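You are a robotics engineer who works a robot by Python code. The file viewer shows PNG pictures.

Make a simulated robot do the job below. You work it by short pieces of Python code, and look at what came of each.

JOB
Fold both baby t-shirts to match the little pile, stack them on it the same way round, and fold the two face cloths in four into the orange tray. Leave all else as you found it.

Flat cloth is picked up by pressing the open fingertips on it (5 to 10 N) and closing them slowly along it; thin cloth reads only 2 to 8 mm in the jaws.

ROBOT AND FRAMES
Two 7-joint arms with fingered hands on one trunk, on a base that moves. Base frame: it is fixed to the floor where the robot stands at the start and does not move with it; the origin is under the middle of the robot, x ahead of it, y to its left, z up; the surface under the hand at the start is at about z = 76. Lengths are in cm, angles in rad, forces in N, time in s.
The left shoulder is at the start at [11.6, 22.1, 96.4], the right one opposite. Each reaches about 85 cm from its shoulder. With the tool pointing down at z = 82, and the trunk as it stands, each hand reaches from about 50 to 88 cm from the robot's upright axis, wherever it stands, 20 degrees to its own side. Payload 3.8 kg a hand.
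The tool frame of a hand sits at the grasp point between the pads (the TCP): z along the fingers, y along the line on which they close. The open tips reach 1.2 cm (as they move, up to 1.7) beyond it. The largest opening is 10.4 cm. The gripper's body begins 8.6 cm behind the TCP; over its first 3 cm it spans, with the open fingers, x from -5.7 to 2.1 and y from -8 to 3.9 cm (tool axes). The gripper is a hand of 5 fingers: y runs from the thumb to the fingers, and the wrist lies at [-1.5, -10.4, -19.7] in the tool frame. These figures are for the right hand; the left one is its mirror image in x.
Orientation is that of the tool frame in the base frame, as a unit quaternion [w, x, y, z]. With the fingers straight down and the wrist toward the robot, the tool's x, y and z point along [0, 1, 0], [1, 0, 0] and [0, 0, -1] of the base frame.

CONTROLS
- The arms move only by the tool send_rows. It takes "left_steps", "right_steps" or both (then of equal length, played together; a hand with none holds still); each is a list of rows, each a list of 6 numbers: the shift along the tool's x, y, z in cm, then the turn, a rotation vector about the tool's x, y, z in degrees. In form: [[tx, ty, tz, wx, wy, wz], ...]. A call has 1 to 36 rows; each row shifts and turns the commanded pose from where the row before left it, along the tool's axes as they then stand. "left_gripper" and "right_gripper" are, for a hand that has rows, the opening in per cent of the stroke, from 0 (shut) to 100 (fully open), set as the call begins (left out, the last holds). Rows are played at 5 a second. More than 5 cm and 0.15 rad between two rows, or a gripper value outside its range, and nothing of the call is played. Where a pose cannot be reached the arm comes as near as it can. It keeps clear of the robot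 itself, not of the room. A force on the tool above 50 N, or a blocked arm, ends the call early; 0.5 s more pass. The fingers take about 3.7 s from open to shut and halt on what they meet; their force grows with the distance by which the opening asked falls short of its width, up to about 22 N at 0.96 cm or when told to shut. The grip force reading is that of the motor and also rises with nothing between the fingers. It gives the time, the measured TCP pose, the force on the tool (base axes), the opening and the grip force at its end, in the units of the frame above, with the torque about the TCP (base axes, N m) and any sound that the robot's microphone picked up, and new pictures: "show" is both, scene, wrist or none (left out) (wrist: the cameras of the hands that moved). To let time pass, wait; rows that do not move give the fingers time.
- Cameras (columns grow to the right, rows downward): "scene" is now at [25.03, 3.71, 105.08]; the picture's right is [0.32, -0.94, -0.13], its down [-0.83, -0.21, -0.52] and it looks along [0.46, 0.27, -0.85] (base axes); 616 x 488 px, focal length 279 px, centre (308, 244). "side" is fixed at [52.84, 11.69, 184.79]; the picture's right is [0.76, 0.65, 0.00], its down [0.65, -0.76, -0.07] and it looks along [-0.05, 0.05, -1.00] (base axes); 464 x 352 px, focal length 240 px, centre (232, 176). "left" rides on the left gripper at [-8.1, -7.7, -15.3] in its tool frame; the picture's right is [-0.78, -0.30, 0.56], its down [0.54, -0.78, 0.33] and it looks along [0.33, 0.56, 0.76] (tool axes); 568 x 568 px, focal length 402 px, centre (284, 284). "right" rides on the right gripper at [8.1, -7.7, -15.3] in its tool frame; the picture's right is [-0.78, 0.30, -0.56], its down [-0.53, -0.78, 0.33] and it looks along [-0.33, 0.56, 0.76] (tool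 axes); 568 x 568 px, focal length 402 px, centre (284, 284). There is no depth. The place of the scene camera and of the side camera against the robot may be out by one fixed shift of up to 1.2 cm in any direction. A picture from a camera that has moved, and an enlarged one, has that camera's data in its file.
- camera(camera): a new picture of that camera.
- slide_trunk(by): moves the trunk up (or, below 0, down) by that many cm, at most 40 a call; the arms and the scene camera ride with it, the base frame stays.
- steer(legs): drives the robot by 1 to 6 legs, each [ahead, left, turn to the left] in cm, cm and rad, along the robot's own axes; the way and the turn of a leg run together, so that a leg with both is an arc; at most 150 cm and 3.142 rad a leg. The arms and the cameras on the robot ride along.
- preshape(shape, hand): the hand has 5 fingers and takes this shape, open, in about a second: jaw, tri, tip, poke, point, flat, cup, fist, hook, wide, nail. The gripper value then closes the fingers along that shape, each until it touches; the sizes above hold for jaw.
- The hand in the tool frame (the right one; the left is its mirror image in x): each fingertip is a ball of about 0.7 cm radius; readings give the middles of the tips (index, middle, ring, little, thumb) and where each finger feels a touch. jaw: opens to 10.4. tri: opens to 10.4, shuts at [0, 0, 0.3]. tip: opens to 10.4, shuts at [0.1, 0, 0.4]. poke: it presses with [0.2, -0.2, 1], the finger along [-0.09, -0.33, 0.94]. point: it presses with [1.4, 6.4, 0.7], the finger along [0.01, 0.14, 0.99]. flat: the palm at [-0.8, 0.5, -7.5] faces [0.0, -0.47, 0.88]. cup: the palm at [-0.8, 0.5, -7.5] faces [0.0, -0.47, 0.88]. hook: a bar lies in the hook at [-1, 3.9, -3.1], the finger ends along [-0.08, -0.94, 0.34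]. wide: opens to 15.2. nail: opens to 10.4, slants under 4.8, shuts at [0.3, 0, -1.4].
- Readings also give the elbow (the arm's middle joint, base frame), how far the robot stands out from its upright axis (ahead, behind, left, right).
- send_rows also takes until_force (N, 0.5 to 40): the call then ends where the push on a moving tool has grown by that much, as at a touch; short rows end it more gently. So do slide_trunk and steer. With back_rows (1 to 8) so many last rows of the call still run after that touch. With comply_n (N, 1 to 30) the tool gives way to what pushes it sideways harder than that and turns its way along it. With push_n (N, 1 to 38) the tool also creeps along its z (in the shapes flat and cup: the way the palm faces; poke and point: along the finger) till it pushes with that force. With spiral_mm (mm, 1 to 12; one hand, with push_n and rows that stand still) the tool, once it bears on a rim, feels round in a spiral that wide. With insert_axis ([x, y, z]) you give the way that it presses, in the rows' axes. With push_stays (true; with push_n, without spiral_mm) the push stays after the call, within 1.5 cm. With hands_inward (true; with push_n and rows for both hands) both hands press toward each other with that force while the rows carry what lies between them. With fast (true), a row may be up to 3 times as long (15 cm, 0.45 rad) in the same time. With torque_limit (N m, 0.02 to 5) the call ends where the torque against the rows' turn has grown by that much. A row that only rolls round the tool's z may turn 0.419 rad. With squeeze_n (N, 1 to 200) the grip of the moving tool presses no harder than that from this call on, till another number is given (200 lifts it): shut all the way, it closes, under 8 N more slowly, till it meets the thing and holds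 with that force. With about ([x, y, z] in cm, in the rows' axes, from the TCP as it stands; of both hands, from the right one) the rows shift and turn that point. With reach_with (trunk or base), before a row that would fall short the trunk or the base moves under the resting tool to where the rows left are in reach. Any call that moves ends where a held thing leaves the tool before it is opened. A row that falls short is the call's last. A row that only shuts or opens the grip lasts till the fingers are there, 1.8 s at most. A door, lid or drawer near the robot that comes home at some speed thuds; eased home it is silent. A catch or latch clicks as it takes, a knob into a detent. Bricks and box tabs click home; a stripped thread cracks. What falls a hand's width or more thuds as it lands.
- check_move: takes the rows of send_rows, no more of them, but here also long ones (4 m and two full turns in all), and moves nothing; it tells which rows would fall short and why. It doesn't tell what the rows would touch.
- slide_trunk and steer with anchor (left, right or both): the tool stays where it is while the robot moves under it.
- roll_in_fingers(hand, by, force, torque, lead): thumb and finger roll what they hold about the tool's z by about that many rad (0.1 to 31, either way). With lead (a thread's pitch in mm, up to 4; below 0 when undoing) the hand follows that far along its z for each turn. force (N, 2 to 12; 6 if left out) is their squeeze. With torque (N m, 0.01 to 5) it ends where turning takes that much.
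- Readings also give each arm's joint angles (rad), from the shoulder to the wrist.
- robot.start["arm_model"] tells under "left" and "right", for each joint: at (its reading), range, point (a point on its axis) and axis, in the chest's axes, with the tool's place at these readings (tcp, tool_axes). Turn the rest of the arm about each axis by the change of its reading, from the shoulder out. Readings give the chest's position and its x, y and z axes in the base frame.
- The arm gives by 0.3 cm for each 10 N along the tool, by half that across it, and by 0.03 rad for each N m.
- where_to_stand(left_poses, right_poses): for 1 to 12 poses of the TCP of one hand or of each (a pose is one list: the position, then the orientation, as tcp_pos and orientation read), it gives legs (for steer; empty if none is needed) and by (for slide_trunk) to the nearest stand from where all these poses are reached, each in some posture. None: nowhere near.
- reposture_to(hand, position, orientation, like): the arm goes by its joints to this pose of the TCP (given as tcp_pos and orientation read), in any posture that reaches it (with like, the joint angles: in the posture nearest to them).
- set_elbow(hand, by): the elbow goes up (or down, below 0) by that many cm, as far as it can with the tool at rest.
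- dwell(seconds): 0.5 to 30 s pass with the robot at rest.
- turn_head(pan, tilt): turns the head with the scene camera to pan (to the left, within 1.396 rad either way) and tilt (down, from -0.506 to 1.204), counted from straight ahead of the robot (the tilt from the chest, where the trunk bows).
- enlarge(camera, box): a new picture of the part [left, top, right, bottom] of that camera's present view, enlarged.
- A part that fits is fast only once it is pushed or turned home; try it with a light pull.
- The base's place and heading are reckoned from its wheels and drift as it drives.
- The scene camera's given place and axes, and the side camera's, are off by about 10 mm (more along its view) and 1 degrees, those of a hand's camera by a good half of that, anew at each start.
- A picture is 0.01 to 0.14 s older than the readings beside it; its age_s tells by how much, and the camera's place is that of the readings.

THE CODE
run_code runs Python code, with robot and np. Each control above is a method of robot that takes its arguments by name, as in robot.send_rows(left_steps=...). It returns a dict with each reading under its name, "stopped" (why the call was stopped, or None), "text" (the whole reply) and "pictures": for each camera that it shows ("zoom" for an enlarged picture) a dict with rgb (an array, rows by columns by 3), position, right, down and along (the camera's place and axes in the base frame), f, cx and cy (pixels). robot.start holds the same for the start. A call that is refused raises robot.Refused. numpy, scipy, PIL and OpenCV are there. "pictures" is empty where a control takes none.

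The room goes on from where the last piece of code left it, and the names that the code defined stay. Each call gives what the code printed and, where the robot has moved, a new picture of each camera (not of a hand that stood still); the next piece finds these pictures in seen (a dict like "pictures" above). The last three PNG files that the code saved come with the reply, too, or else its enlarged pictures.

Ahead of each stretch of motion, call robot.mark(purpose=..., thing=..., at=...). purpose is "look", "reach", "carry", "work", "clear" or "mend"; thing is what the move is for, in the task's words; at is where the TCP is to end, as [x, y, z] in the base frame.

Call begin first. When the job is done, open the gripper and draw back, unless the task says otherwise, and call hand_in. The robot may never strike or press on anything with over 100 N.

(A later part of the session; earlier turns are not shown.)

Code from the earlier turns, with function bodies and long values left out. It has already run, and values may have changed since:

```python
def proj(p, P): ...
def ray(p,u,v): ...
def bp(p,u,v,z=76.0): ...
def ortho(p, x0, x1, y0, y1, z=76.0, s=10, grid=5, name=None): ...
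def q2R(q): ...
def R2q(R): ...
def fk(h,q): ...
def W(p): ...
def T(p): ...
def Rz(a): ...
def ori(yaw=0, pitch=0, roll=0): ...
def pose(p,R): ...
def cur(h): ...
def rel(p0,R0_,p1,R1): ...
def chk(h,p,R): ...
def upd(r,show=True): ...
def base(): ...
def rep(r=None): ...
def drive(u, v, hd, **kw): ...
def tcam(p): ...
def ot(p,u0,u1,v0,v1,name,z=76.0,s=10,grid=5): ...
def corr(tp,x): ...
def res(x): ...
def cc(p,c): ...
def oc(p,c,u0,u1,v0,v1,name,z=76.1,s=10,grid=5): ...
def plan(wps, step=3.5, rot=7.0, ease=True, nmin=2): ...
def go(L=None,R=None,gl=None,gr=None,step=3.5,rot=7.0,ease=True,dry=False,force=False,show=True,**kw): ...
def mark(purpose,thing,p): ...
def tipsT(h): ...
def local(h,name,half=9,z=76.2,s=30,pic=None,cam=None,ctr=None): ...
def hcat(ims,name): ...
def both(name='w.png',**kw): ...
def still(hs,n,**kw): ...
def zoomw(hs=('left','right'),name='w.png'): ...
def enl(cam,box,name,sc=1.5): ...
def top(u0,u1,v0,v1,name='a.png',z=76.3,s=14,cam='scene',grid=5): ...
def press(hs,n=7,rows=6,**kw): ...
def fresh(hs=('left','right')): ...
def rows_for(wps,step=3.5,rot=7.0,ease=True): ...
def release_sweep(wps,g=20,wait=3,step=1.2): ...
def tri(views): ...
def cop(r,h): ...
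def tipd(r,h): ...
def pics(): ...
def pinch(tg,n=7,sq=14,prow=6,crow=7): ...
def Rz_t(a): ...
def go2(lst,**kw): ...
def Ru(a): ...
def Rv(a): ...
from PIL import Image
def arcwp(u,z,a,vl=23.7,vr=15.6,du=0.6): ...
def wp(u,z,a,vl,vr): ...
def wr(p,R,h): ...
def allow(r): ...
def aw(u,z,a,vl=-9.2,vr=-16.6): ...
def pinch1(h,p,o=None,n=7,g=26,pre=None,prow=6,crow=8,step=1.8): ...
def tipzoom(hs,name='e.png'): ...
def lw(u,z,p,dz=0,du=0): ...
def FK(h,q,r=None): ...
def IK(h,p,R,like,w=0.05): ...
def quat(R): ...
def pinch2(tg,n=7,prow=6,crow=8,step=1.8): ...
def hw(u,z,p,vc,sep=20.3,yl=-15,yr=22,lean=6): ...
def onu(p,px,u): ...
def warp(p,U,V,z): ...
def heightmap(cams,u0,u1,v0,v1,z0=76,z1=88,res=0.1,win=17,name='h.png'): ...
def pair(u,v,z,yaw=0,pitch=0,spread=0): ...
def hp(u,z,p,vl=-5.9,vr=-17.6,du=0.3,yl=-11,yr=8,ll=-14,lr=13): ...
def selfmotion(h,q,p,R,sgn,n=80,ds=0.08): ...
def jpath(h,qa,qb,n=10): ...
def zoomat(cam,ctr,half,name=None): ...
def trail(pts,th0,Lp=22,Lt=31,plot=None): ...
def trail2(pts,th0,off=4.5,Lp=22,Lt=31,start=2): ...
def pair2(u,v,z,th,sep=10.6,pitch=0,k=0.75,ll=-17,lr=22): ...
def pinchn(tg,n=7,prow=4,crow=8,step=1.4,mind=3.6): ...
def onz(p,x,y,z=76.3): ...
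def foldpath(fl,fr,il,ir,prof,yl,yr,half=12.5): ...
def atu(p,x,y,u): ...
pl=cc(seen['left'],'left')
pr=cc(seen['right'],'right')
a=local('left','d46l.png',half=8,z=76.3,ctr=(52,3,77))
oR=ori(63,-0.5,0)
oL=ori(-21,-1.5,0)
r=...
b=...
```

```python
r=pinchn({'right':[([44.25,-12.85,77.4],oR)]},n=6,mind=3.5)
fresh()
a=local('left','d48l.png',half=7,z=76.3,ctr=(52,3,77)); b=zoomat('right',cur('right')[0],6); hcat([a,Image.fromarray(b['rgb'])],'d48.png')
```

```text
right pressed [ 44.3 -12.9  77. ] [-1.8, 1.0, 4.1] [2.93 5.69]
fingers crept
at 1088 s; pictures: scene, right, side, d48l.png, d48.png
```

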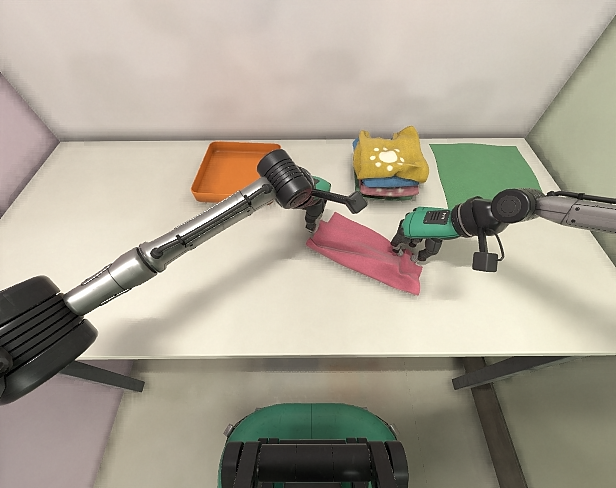

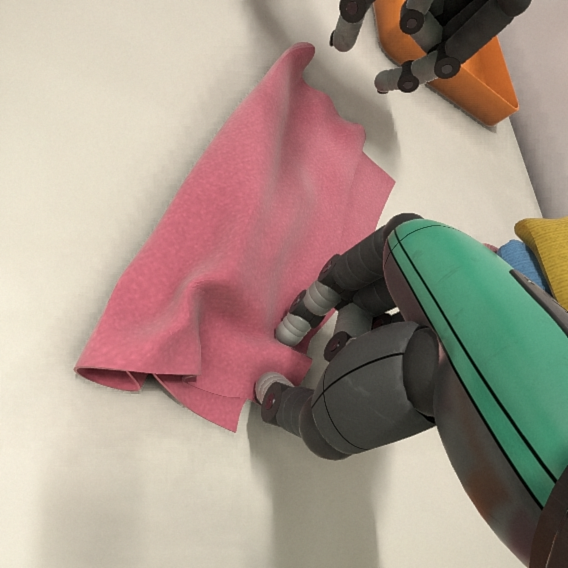

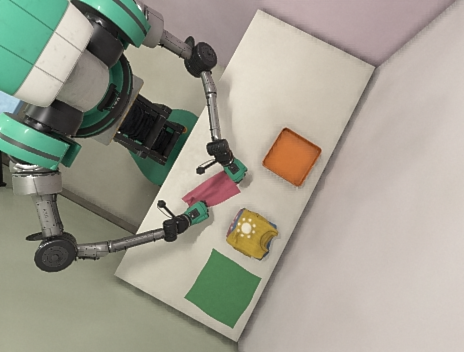

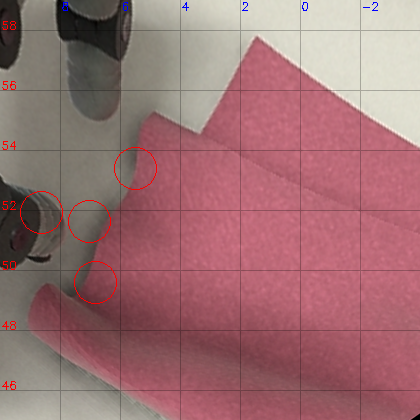

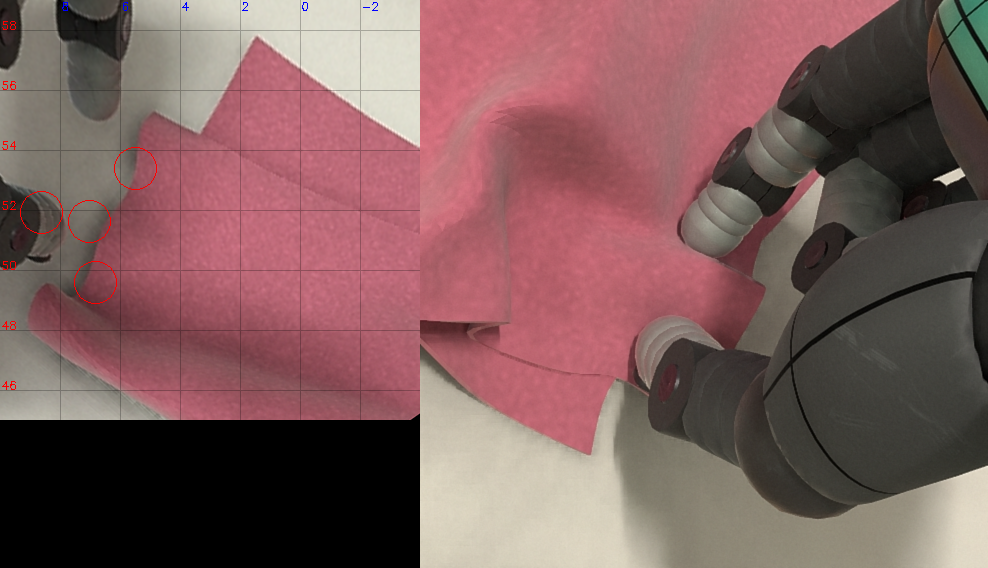

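```python
r=still(['right'],7,push_n=5,right_gripper=0)
print(tipd(r,'right'),r['right_grasp_force'],r['right_fingertips'],r['t'])
fresh()
a=local('left','d49l.png',half=7,z=76.3,ctr=(52,3,77)); b=zoomat('right',cur('right')[0],6); hcat([a,Image.fromarray(b['rgb'])],'d49.png')
```

```text
[1.35 6.09] 22.5 [[0.09, 0.64, 0.26], [-0.88, -0.33, -5.85], [-2.52, -0.49, -6.57], [-3.71, -0.63, -7.12], [0.0, -0.7, 0.16]] 1090.1
at 1090 s; pictures: scene, right, side, d49l.png, d49.png
```

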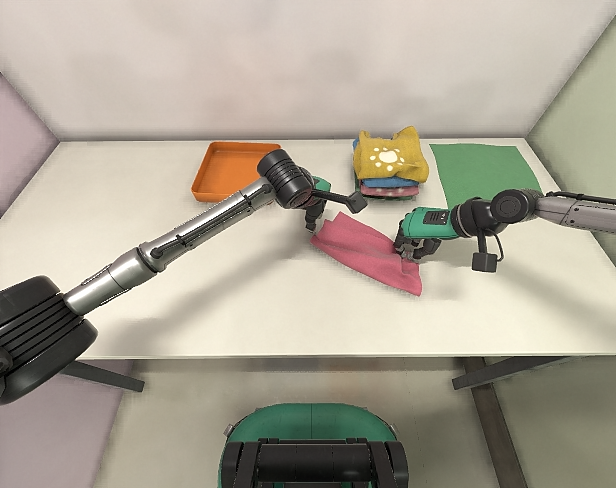

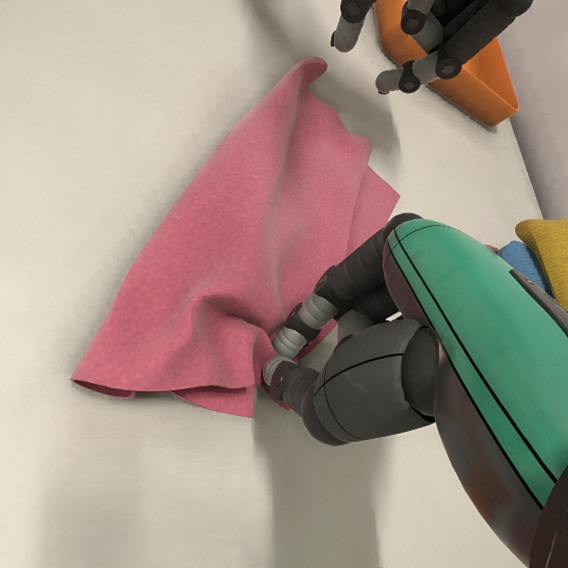

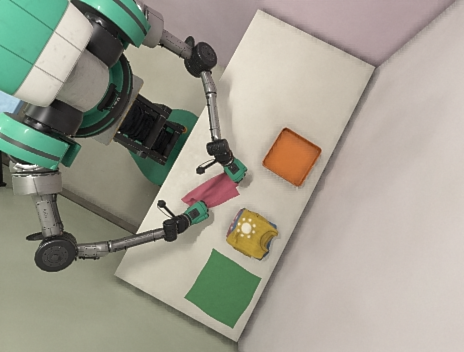

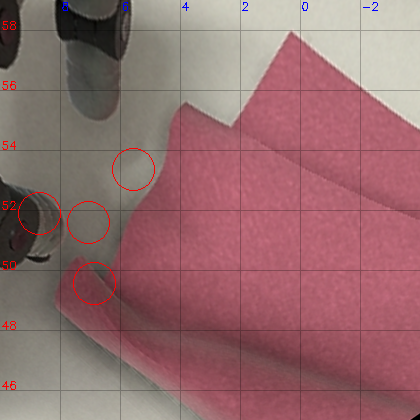

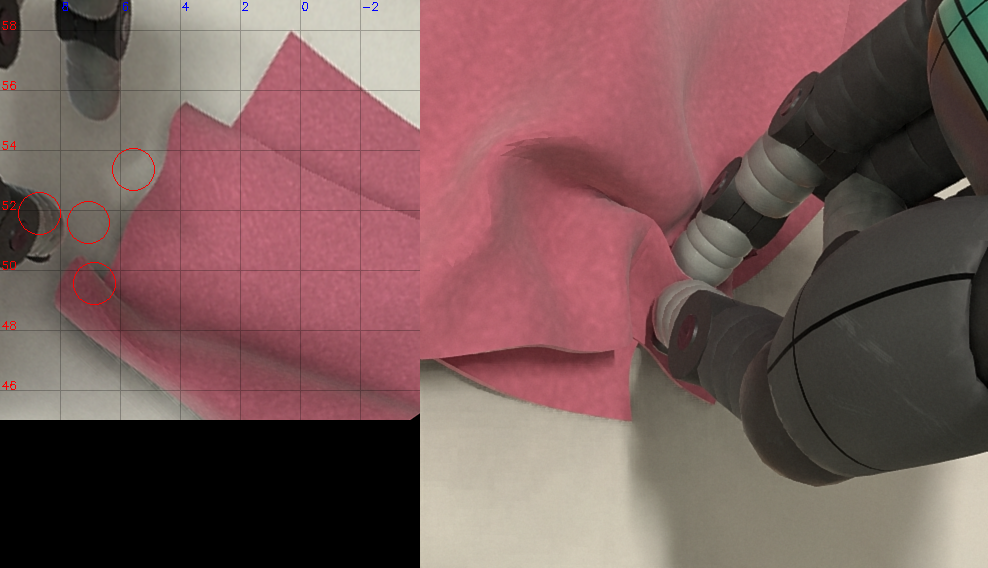

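```python
oL=ori(-23,-1.5,0)
r=pinchn({'left':[([52.3,3.7,79.0],oL),([52.3,3.6,77.7],oL)]},n=5,mind=2.6)
print(r['left_fingertips'])
r=go(L=[([51.7,3.7,81.5],oL)],R=[([43.9,-12.4,81.3],oR)],step=1.0)
print(tipd(r,'left'),tipd(r,'right'))
a=zoomat('left',cur('left')[0]-[0,2,2],8); b=zoomat('right',cur('right')[0]-[0,-2,2],8); hcat([Image.fromarray(x['rgb']) for x in (a,b)],'d50.png')
```

```text
left pressed [52.3  3.5 77.4] [-0.3, -1.9, 4.0] [3.27 5.38]
left shut d [1.42 6.13] gap 0.61 gf 21.1 [52.3  3.5 77.3] 1095.6 None
[[-0.28, 0.73, 0.25], [0.8, -0.18, -5.86], [2.53, -0.36, -6.47], [3.66, -0.53, -7.04], [0.01, -0.66, 0.2]]
left tcp [51.8  3.8 81.2] F [ 0.4 -0.1  0.2] gap 0.58 gf 22.2 elb [ 22.  35. 100.] q [ 0.83  0.28 -1.04  1.5   0.43 -1.16  0.6 ]
right tcp [ 43.8 -12.5  81. ] F [-0.3  0.1 -1.1] gap 0.76 gf 22.5 elb [ 17. -40. 115.] q [ 1.4   1.11 -1.8   1.79  1.72 -0.58 -0.62]
t 1097.2 base [-1.7  6.9 -0.2] chest [ -2.    6.9 120.1]
[1.35 6.04] [1.35 6.09]
at 1097 s; pictures: scene, right, left, side, d50.png
```

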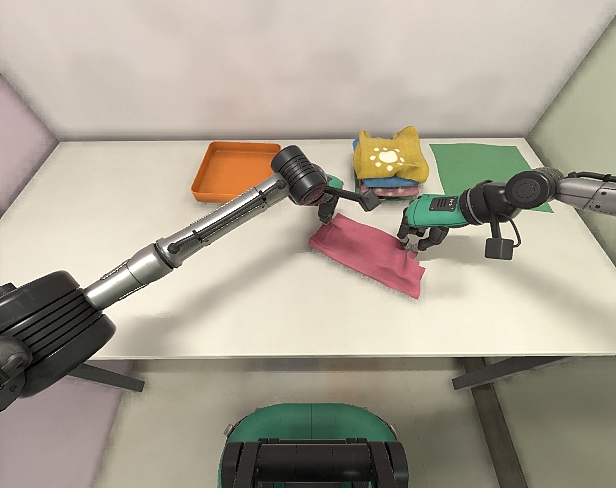

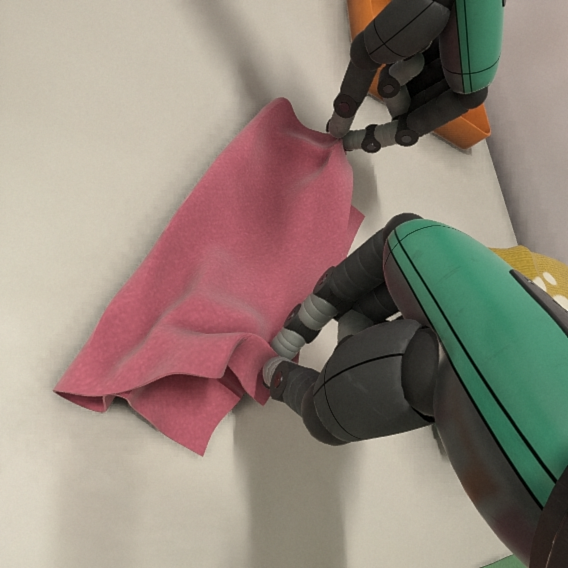

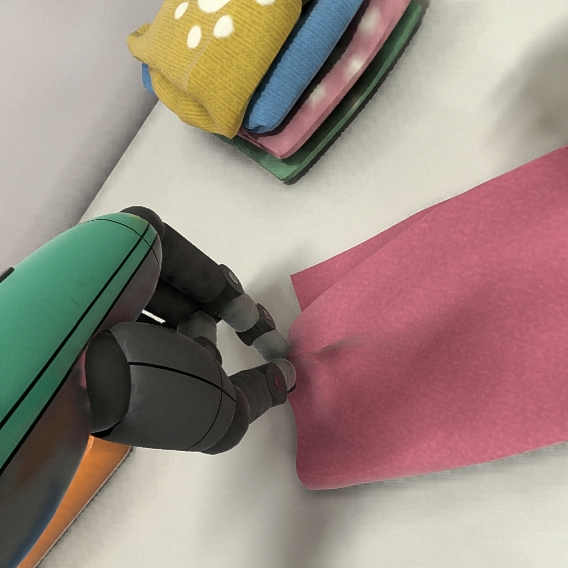

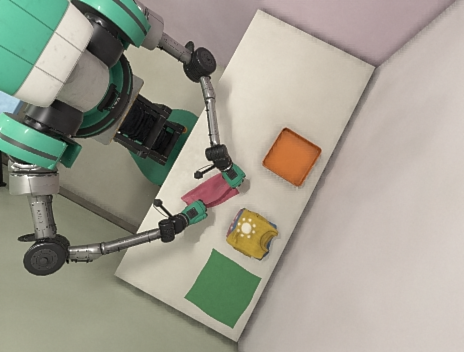

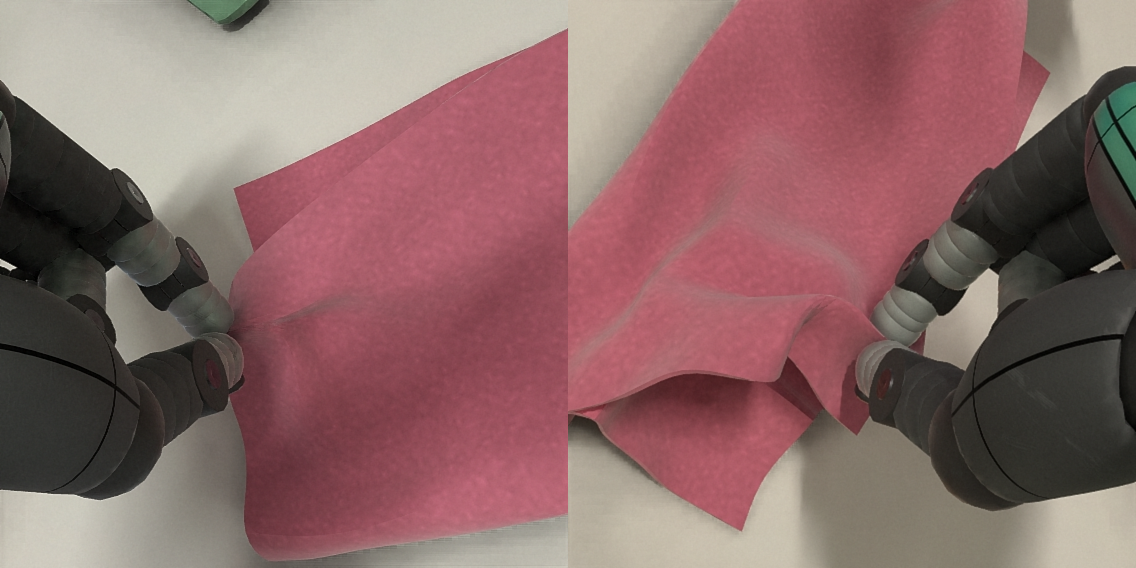

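```python
def pairp(c,yaw,z,sep=18.0,dz=1.2,ds=0.0,pl=0,rr=0):
    a=np.radians(yaw); n=np.array([np.cos(a),np.sin(a)]); l=np.array([-n[1],n[0]]); c=np.array(c,float)
    A=c+l*sep/2; B=c-l*sep/2+n*ds
    return (list(A)+[z],ori(yaw+4,pl,0)),(list(B)+[z+dz],ori(yaw+87,0,rr))
mark('mend','pink face cloth',(46,-8,96))
path=[pairp((46.5,-3.3),-24,86,dz=0.3,pl=3,rr=-3),pairp((46.5,-1.8),-18,91,dz=0.8,pl=9,rr=-8),pairp((47.5,0),-12,95.5,pl=16,rr=-12)]
r=go2(path,step=1.6)
if r:
    print(tipd(r,'left'),tipd(r,'right'))
    top(34,64,-24,18,'d51a.png',z=76.5,s=18,cam='side')
    zoomat('scene',(50,-2,84),20,'d51b.png');
```

```text
left tcp [49.4  8.8 95.5] F [ 0.2 -0.4  0.5] gap 0.56 gf 22.3 elb [ 21.  40. 100.] q [ 0.78  0.47 -0.94  2.06  0.14 -1.45  0.92]
right tcp [45.6 -8.9 96.8] F [-0.8  0.1 -1.1] gap 0.74 gf 22.1 elb [ 16. -41. 119.] q [ 1.65  1.15 -1.66  1.99  1.71 -0.83 -0.63]
t 1100.4 base [-1.7  6.9 -0.2] chest [ -2.    6.9 120.1]
[1.33 5.99] [1.35 6.09]
at 1101 s; pictures: scene, right, left, side, d51a.png, d51b.png
```

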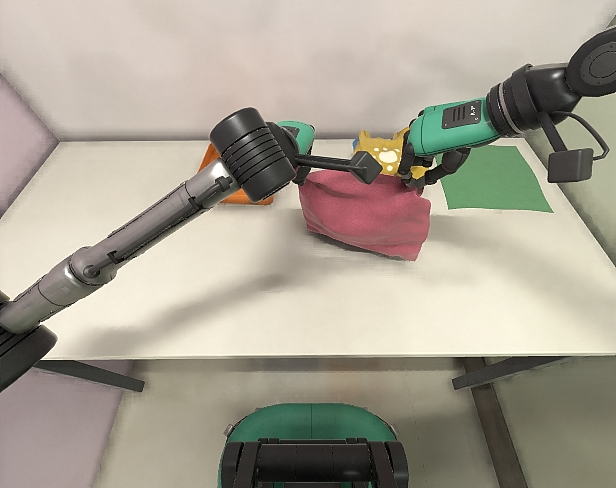

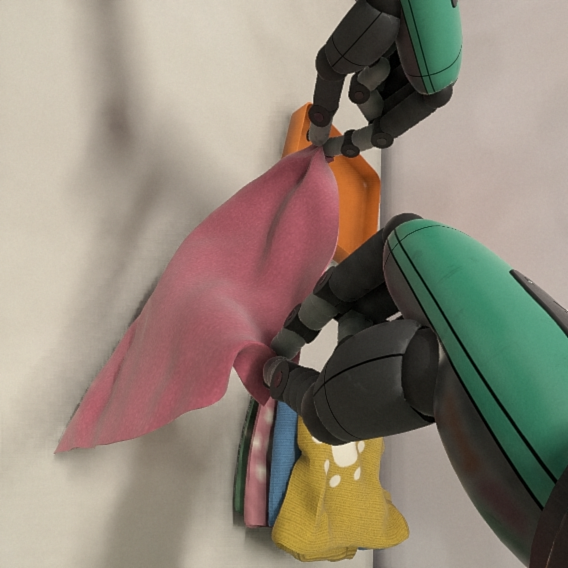

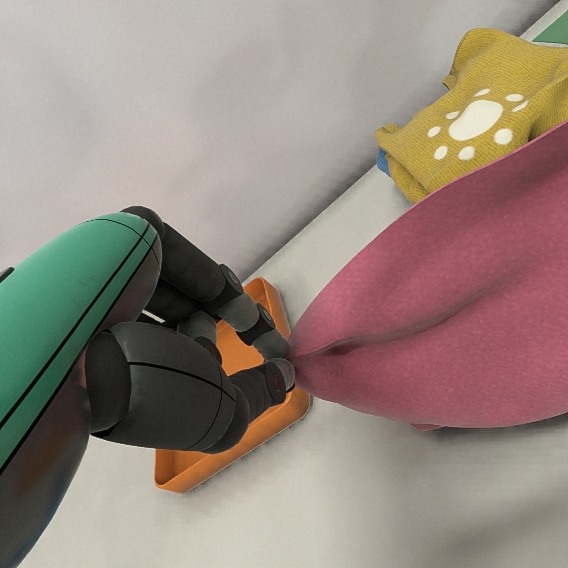

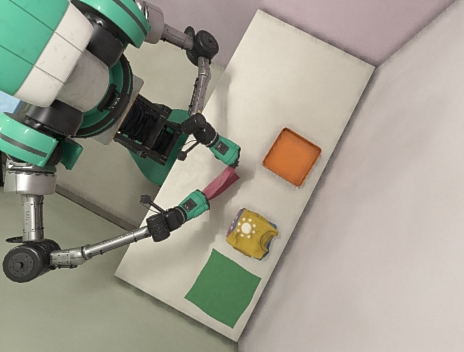

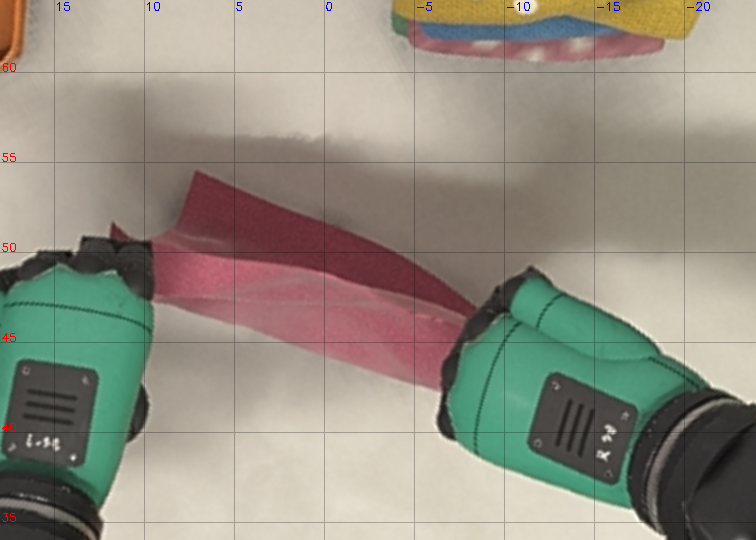

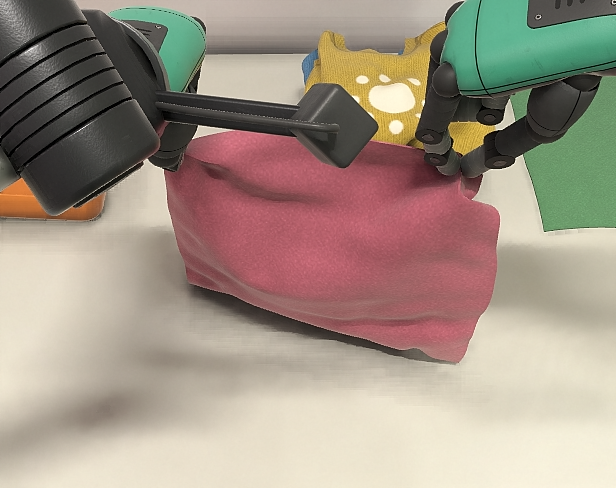

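```python
mark('work','pink face cloth',(36,-6,90))
path=[pairp((44,0.8),-13,94,sep=18.5,pl=12,rr=-10),pairp((38.2,2.4),-15,89,sep=18.7,pl=3,rr=-4)]
r=go2(path,step=1.4)
if r:
    print(tipd(r,'left'),tipd(r,'right'))
    top(30,62,-24,18,'d52a.png',z=76.2,s=18,cam='side')
    zoomat('scene',(44,0,82),20,'d52b.png');
```

```text
left tcp [40.6 11.3 89. ] F [ 0.2 -0.6  0.5] gap 0.56 gf 21.7 elb [16. 44. 99.] q [ 0.62  0.61 -0.95  2.22  0.26 -1.52  0.93]
right tcp [35.8 -6.6 90.1] F [-0.3  0.2 -0.7] gap 0.74 gf 21.8 elb [ 14. -42. 118.] q [ 1.56  1.25 -1.8   2.24  1.47 -0.7  -0.33]
t 1103.4 base [-1.7  6.9 -0.2] chest [ -2.1   6.9 120.1]
[1.37 6.06] [1.35 6.09]
at 1104 s; pictures: scene, right, left, side, d52a.png, d52b.png
```

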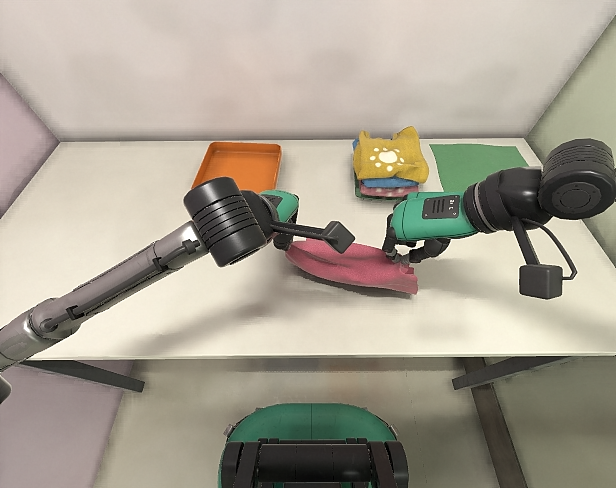

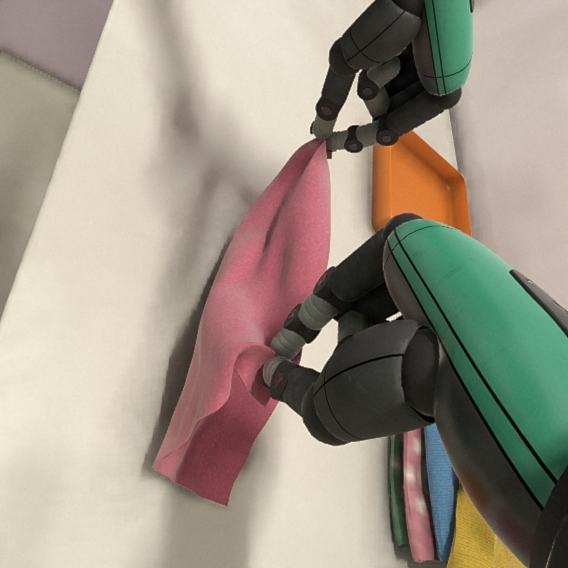

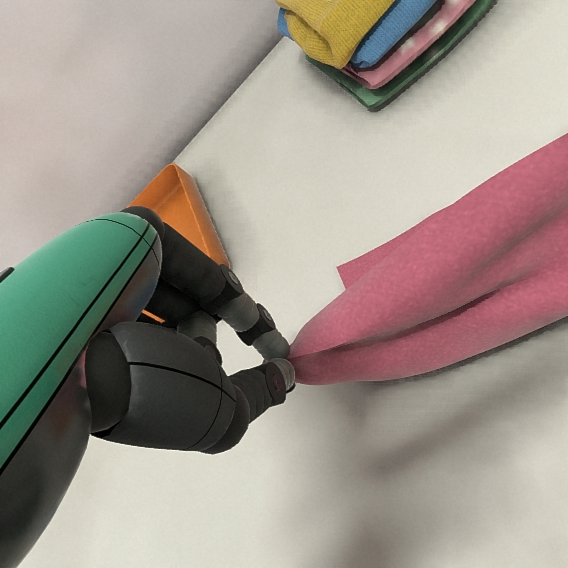

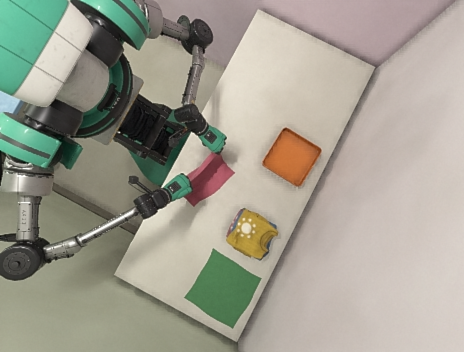

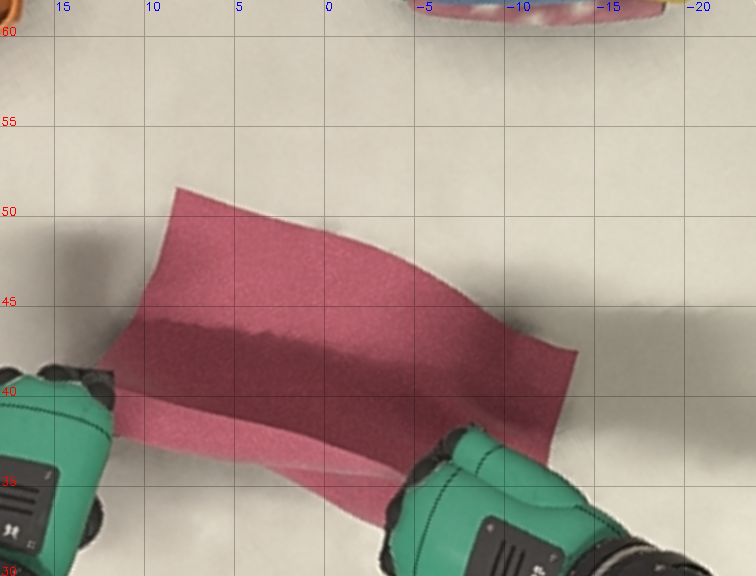

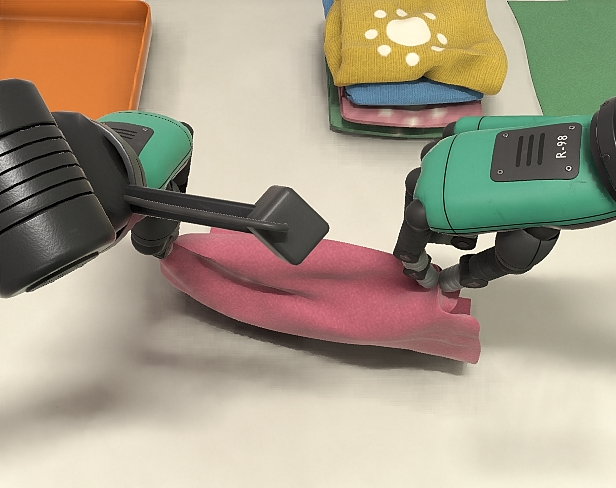

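```python
oL=ori(-18,0,0); oR=ori(65,0,0)
mark('work','pink face cloth',(40.5,-9.2,80.5))
r=go(L=[([40.3,11.2,88.3],oL),([41.6,10.5,86.0],oL),([44.3,9.4,83.0],oL),([46.3,8.6,80.3],oL)],R=[([32.9,-5.9,89.3],oR),([34.8,-6.8,87.0],oR),([38.2,-8.2,83.6],oR),([40.5,-9.1,80.5],oR)],step=1.2)
if r:
    print(tipd(r,'left'),tipd(r,'right'))
    top(28,60,-22,20,'d53a.png',z=76.2,s=18,cam='side')
    top(28,60,-22,20,'d53b.png',z=76.2,s=18,cam='scene')
```

```text
left tcp [46.3  8.6 80.3] F [ 0.2 -0.1  0.4] gap 0.56 gf 21.3 elb [18. 40. 98.] q [ 0.66  0.48 -1.02  1.81  0.3  -1.22  0.76]
right tcp [40.4 -9.  80.5] F [-0.5  0.2 -0.5] gap 0.74 gf 22.2 elb [ 17. -40. 115.] q [ 1.4   1.11 -1.86  1.91  1.56 -0.52 -0.45]
t 1107.1 base [-1.7  6.9 -0.2] chest [ -2.    6.9 120.1]
[1.37 6.06] [1.35 6.09]
at 1107 s; pictures: scene, right, left, side, d53a.png, d53b.png
```

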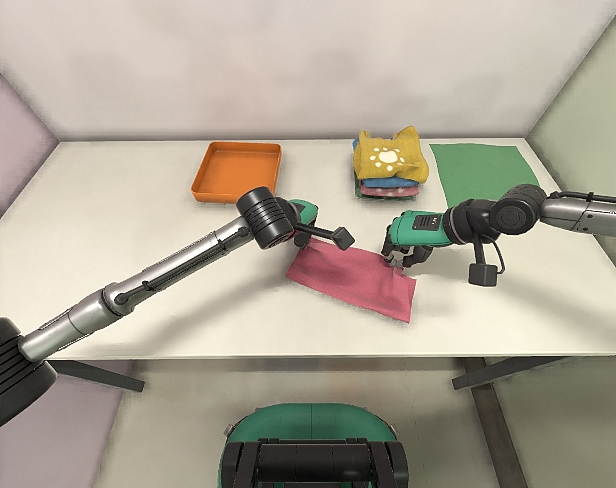

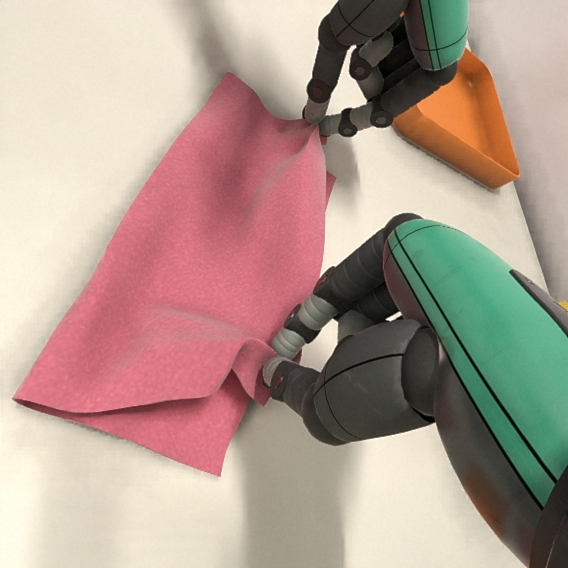

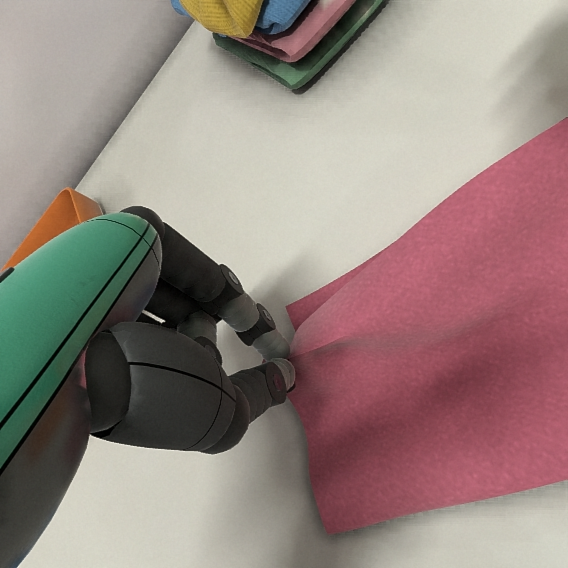

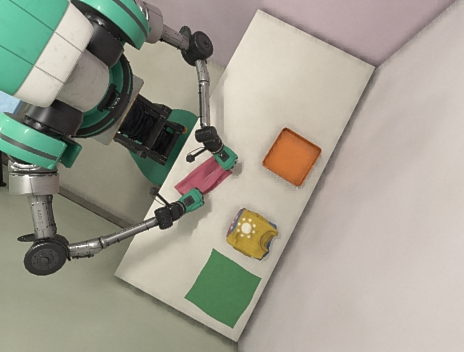

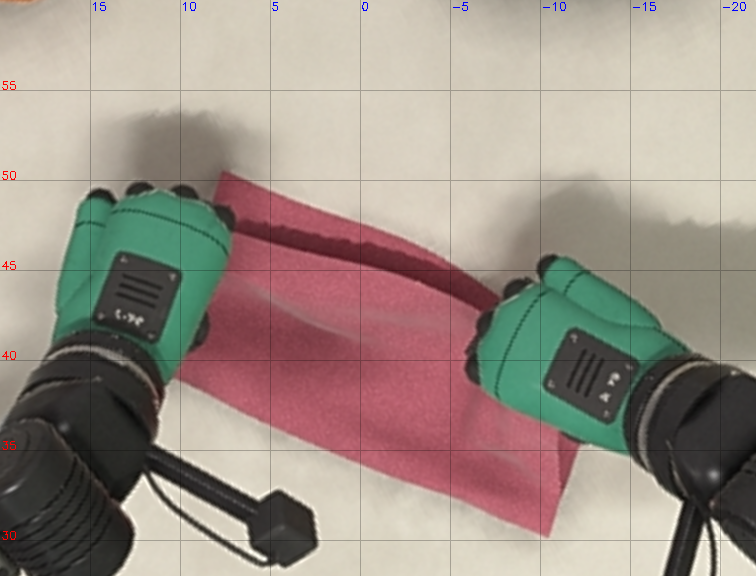

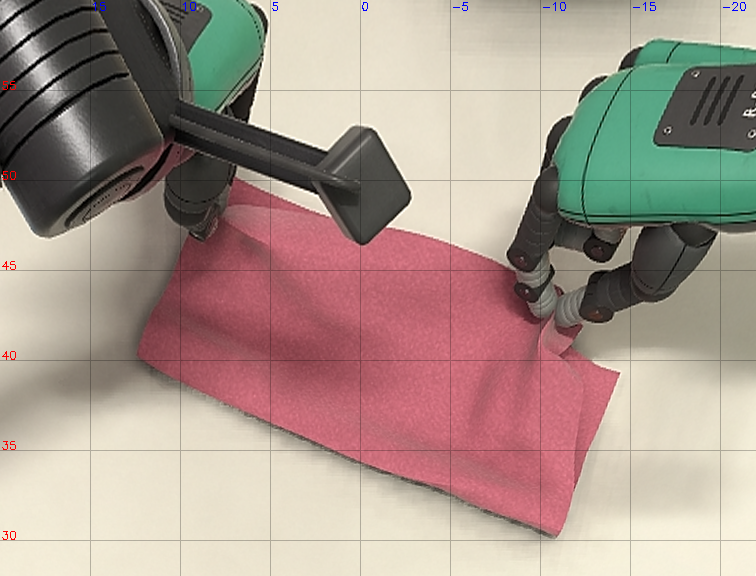

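```python
fresh()
pl=cc(seen['left'],'left'); pr=cc(seen['right'],'right')
print('L2',onz(pr,220,475,76.1),'foldR',onz(pr,14,399,76.5),'L1',onz(pl,286,306,76.1),onz(pr,335,177,76.1),'foldL',onz(pl,330,532,76.6),onz(pr,228,72,76.6))
a=zoomat('right',(38,-11,78),7); b=zoomat('right',(46,9,78),7); hcat([Image.fromarray(x['rgb']) for x in (a,b)],'d54.png')
c=zoomat('scene',(38,-11,78),7,'d54b.png')
```

```text
L2 [ 39.1 -14.   76.1] foldR [ 29.9 -10.5  76.5] L1 [50.7  7.5 76.1] [49.6  7.6 76.1] foldL [40.3 12.7 76.6] [39.5 12.9 76.6]
at 1107 s; pictures: d54.png, d54b.png
```

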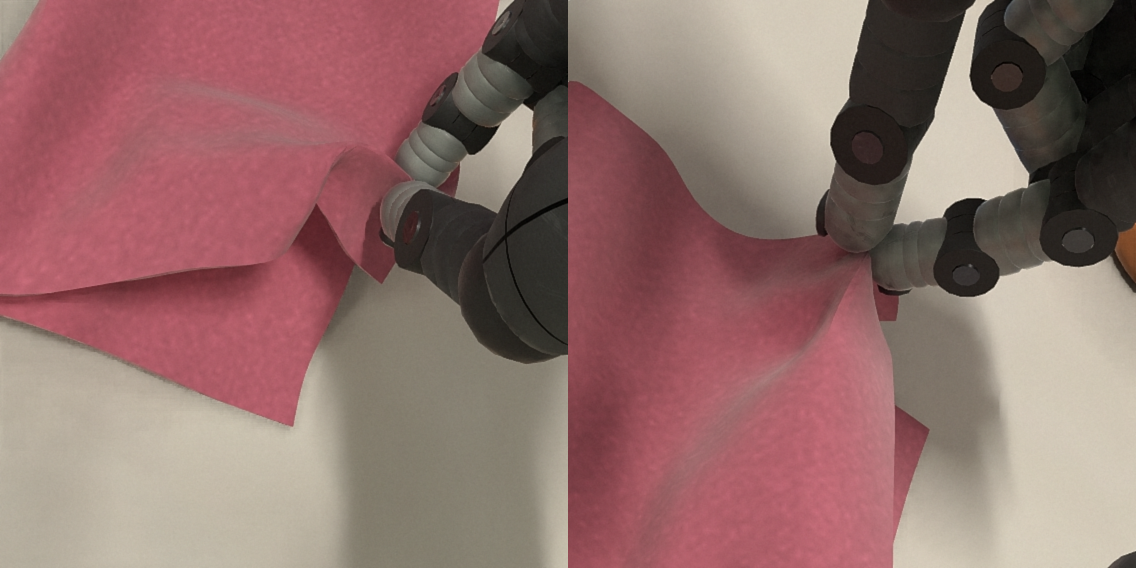

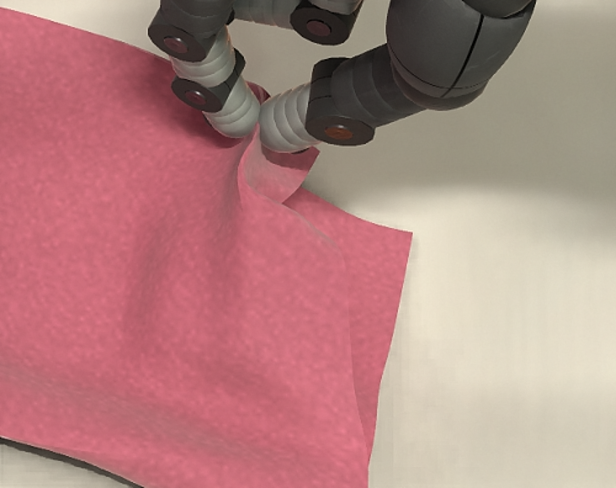

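```python
L1=np.array([50.2,7.5]); L2=np.array([39.1,-14.0])
def sp(sl,zl,sr,zr,ll=1.2,lr=4.4):
    l=(L1-L2)/np.linalg.norm(L1-L2); n=np.array([l[1],-l[0]]); yaw=np.degrees(np.arctan2(n[1],n[0]))
    return (list(L1+sl*n-ll*l)+[zl],ori(yaw+5,0,0)),(list(L2+sr*n+lr*l)+[zr],ori(yaw+89,0,0))
mark('mend','pink face cloth',sp(-13.8,83.8,-14.3,84.5)[1][0])
r=go2([sp(-7,84.3,-5,86.0),sp(-11,86.8,-9.8,88.4),sp(-13,85.6,-13,87),sp(-13.8,83.8,-14.3,84.5)],step=1.3)
if r:
    print(tipd(r,'left'),tipd(r,'right'))
    top(24,56,-22,20,'d55a.png',z=76.2,s=18,cam='side')
```

```text
left tcp [37.4 12.8 83.9] F [ 0.  -0.3  0.3] gap 0.56 gf 21.7 elb [ 13.  47. 100.] q [ 0.54  0.76 -0.99  2.23  0.35 -1.29  0.79]
right tcp [28.4 -3.6 84.5] F [-0.5  0.  -0.9] gap 0.74 gf 21.5 elb [ 13. -42. 116.] q [ 1.39  1.25 -1.91  2.42  0.86 -0.62  0.3 ]
t 1110.8 base [-1.7  6.9 -0.2] chest [ -2.1   6.9 120.1]
[1.25 6.  ] [1.35 6.09]
at 1111 s; pictures: scene, right, left, side, d55a.png
```

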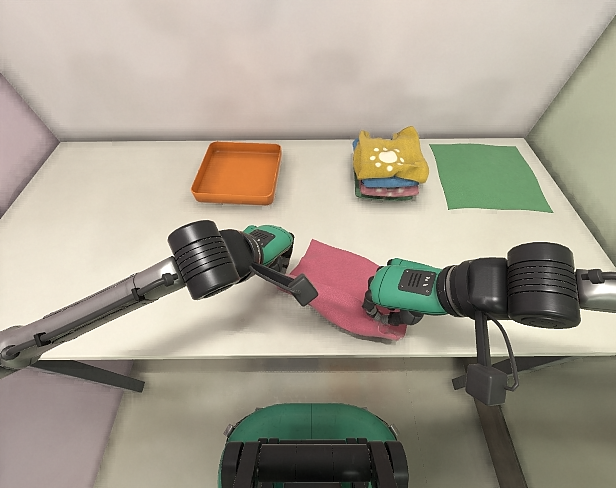

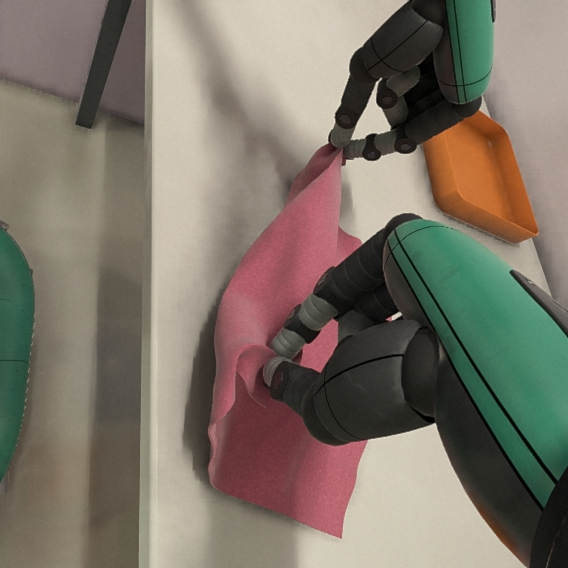

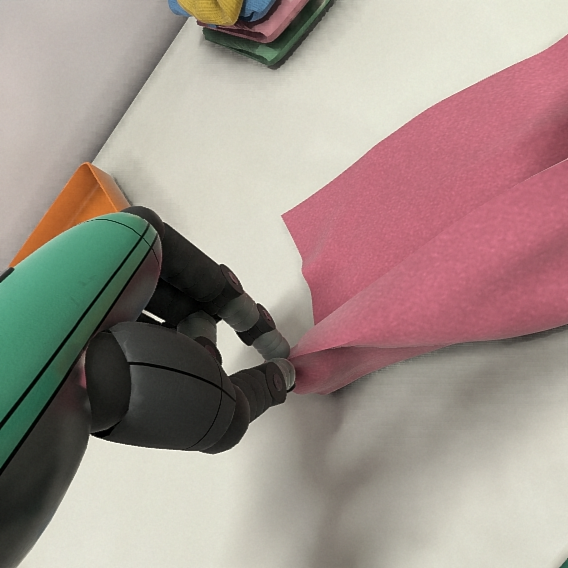

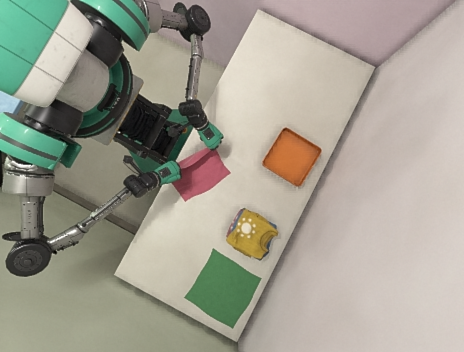

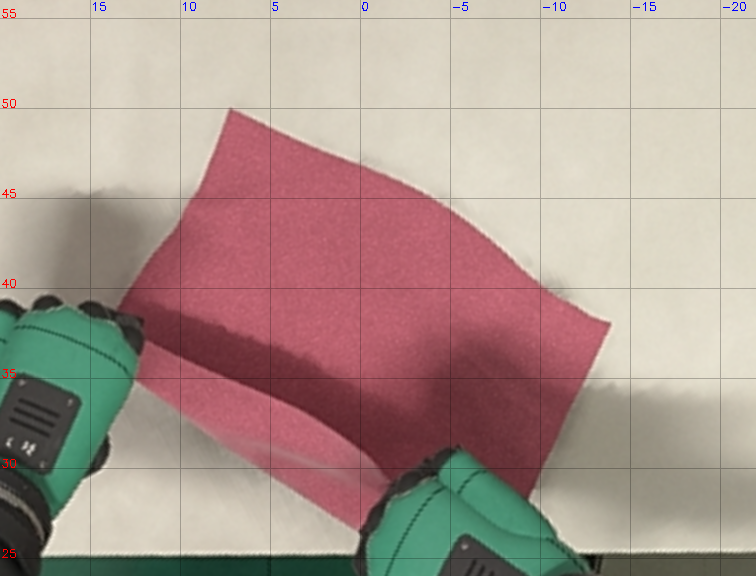

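```python
fresh()
pl=cc(seen['left'],'left'); pr=cc(seen['right'],'right')
L1=onz(pl,281,215,76.1)[:2]; L2=onz(pr,342,537,76.1)[:2]; print(L1,L2,onz(pr,211,482,76.5))
mark('work','pink face cloth',sp(-3.9,79.2,-3.0,79.3)[1][0])
r=go2([sp(-9.8,83.3,-9.3,83.8),sp(-6,81.2,-5.3,81.6),sp(-3.9,79.2,-3.0,79.3)],step=1.1)
if r:
    print(tipd(r,'left'),tipd(r,'right'))
    top(24,56,-22,20,'d56a.png',z=76.2,s=18,cam='side')
    top(24,56,-22,20,'d56b.png',z=76.2,s=18,cam='scene')
```

```text
[50.1  7. ] [ 37.5 -13.9] [27.9 -9.2 76.5]
left tcp [46.2  8.  79.2] F [ 0.3 -0.2  0.9] gap 0.56 gf 22.0 elb [18. 41. 98.] q [ 0.66  0.49 -1.03  1.78  0.38 -1.11  0.62]
right tcp [37.2 -8.6 79.3] F [-0.5  0.1 -0.9] gap 0.74 gf 21.7 elb [ 15. -41. 115.] q [ 1.38  1.16 -1.91  2.05  1.17 -0.46 -0.02]
t 1113.7 base [-1.7  6.9 -0.2] chest [ -2.    6.9 120.1]
[1.25 6.  ] [1.35 6.09]
at 1114 s; pictures: scene, right, left, side, d56a.png, d56b.png
```

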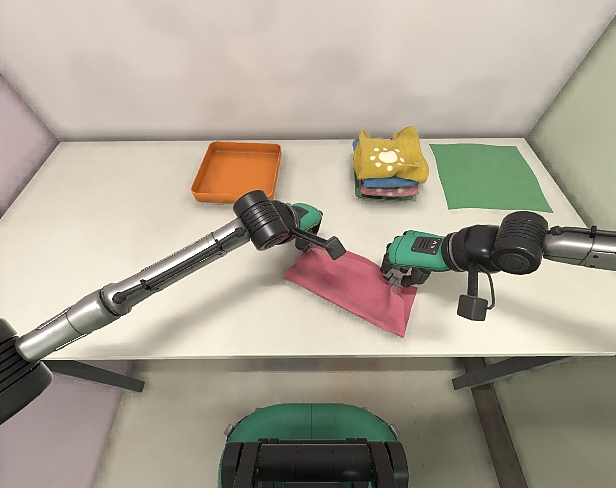

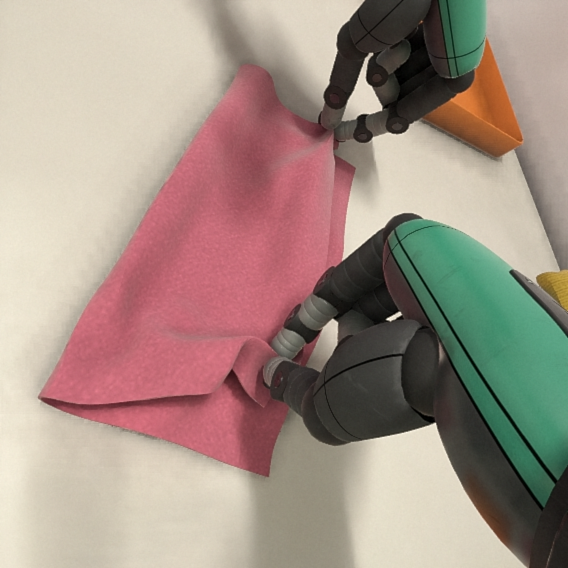

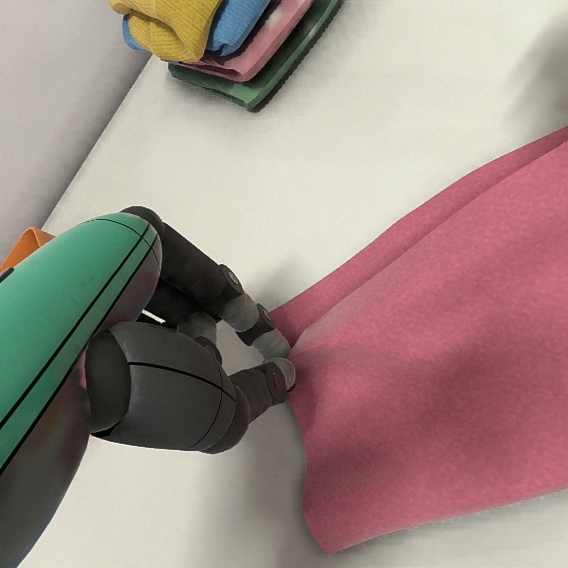

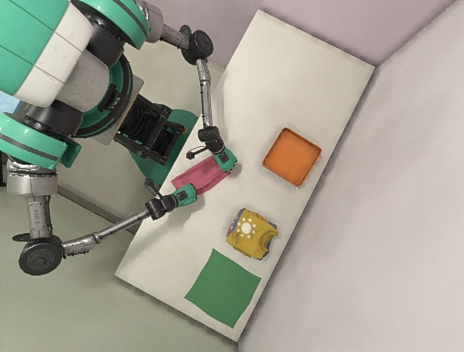

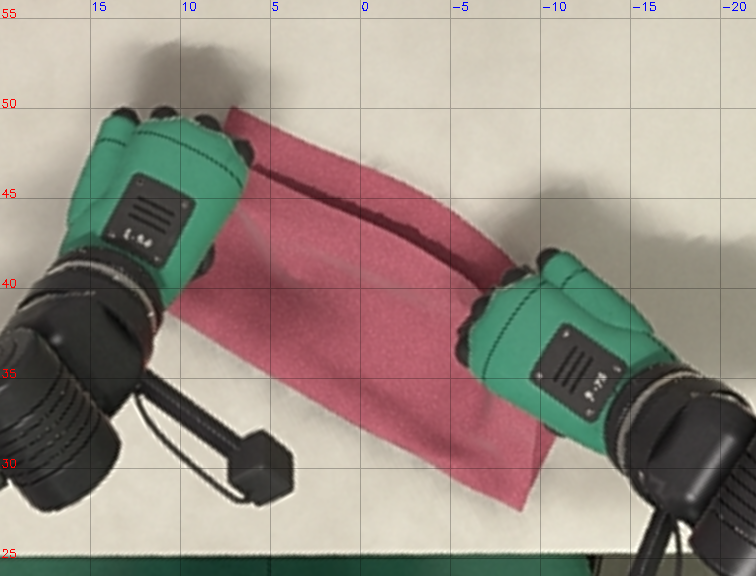

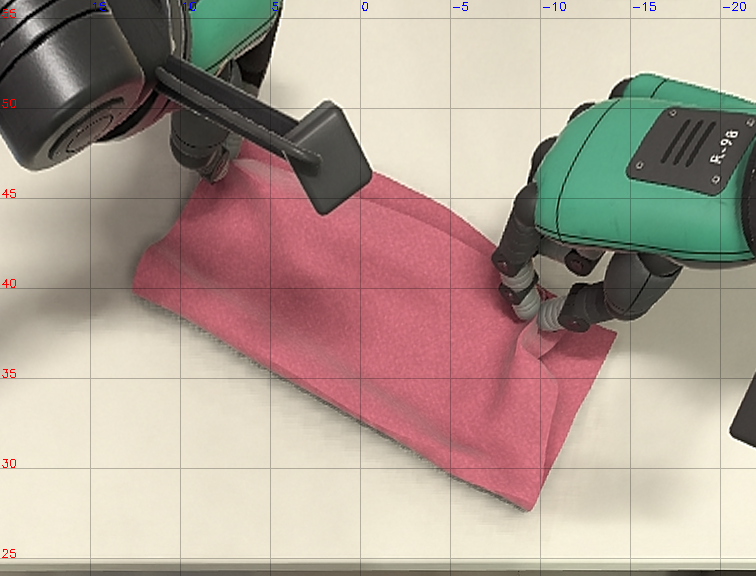

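```python
mark('work','pink face cloth',sp(-3.2,78.2,-2.4,78.0)[1][0])
r=go2([sp(-3.2,78.3,-2.4,78.1,lr=4.0)],step=0.8,show=False)
a,b=sp(-3.2,80.3,-2.4,80.1,lr=3.8); a2,b2=sp(-5,85,-4,85,ll=-2,lr=-2)
mark('clear','pink face cloth',b2[0])
r=release_sweep({'left':[a,a2],'right':[b,(b2[0],ori(40,0,0))]},g=24,wait=5,step=1.5)
top(24,56,-22,20,'d57a.png',z=76.2,s=18,cam='side')
top(24,56,-22,20,'d57b.png',z=76.2,s=18,cam='scene');
```

```text
left tcp [46.9 11.3 85.1] F [ 0.1 -0.3  0.7] gap 2.34 gf 0.0 elb [ 19.  43. 100.] q [ 0.73  0.6  -0.96  1.91  0.52 -1.22  0.58]
right tcp [ 33.  -13.6  85. ] F [-0.2  0.1 -0.8] gap 2.48 gf 0.0 elb [  6. -44. 118.] q [ 1.4   1.51 -1.88  2.37  0.87 -0.58  0.42]
t 1119.1 base [-1.7  6.9 -0.2] chest [ -2.1   6.9 120.1]
at 1119 s; pictures: scene, right, left, side, d57a.png, d57b.png
```

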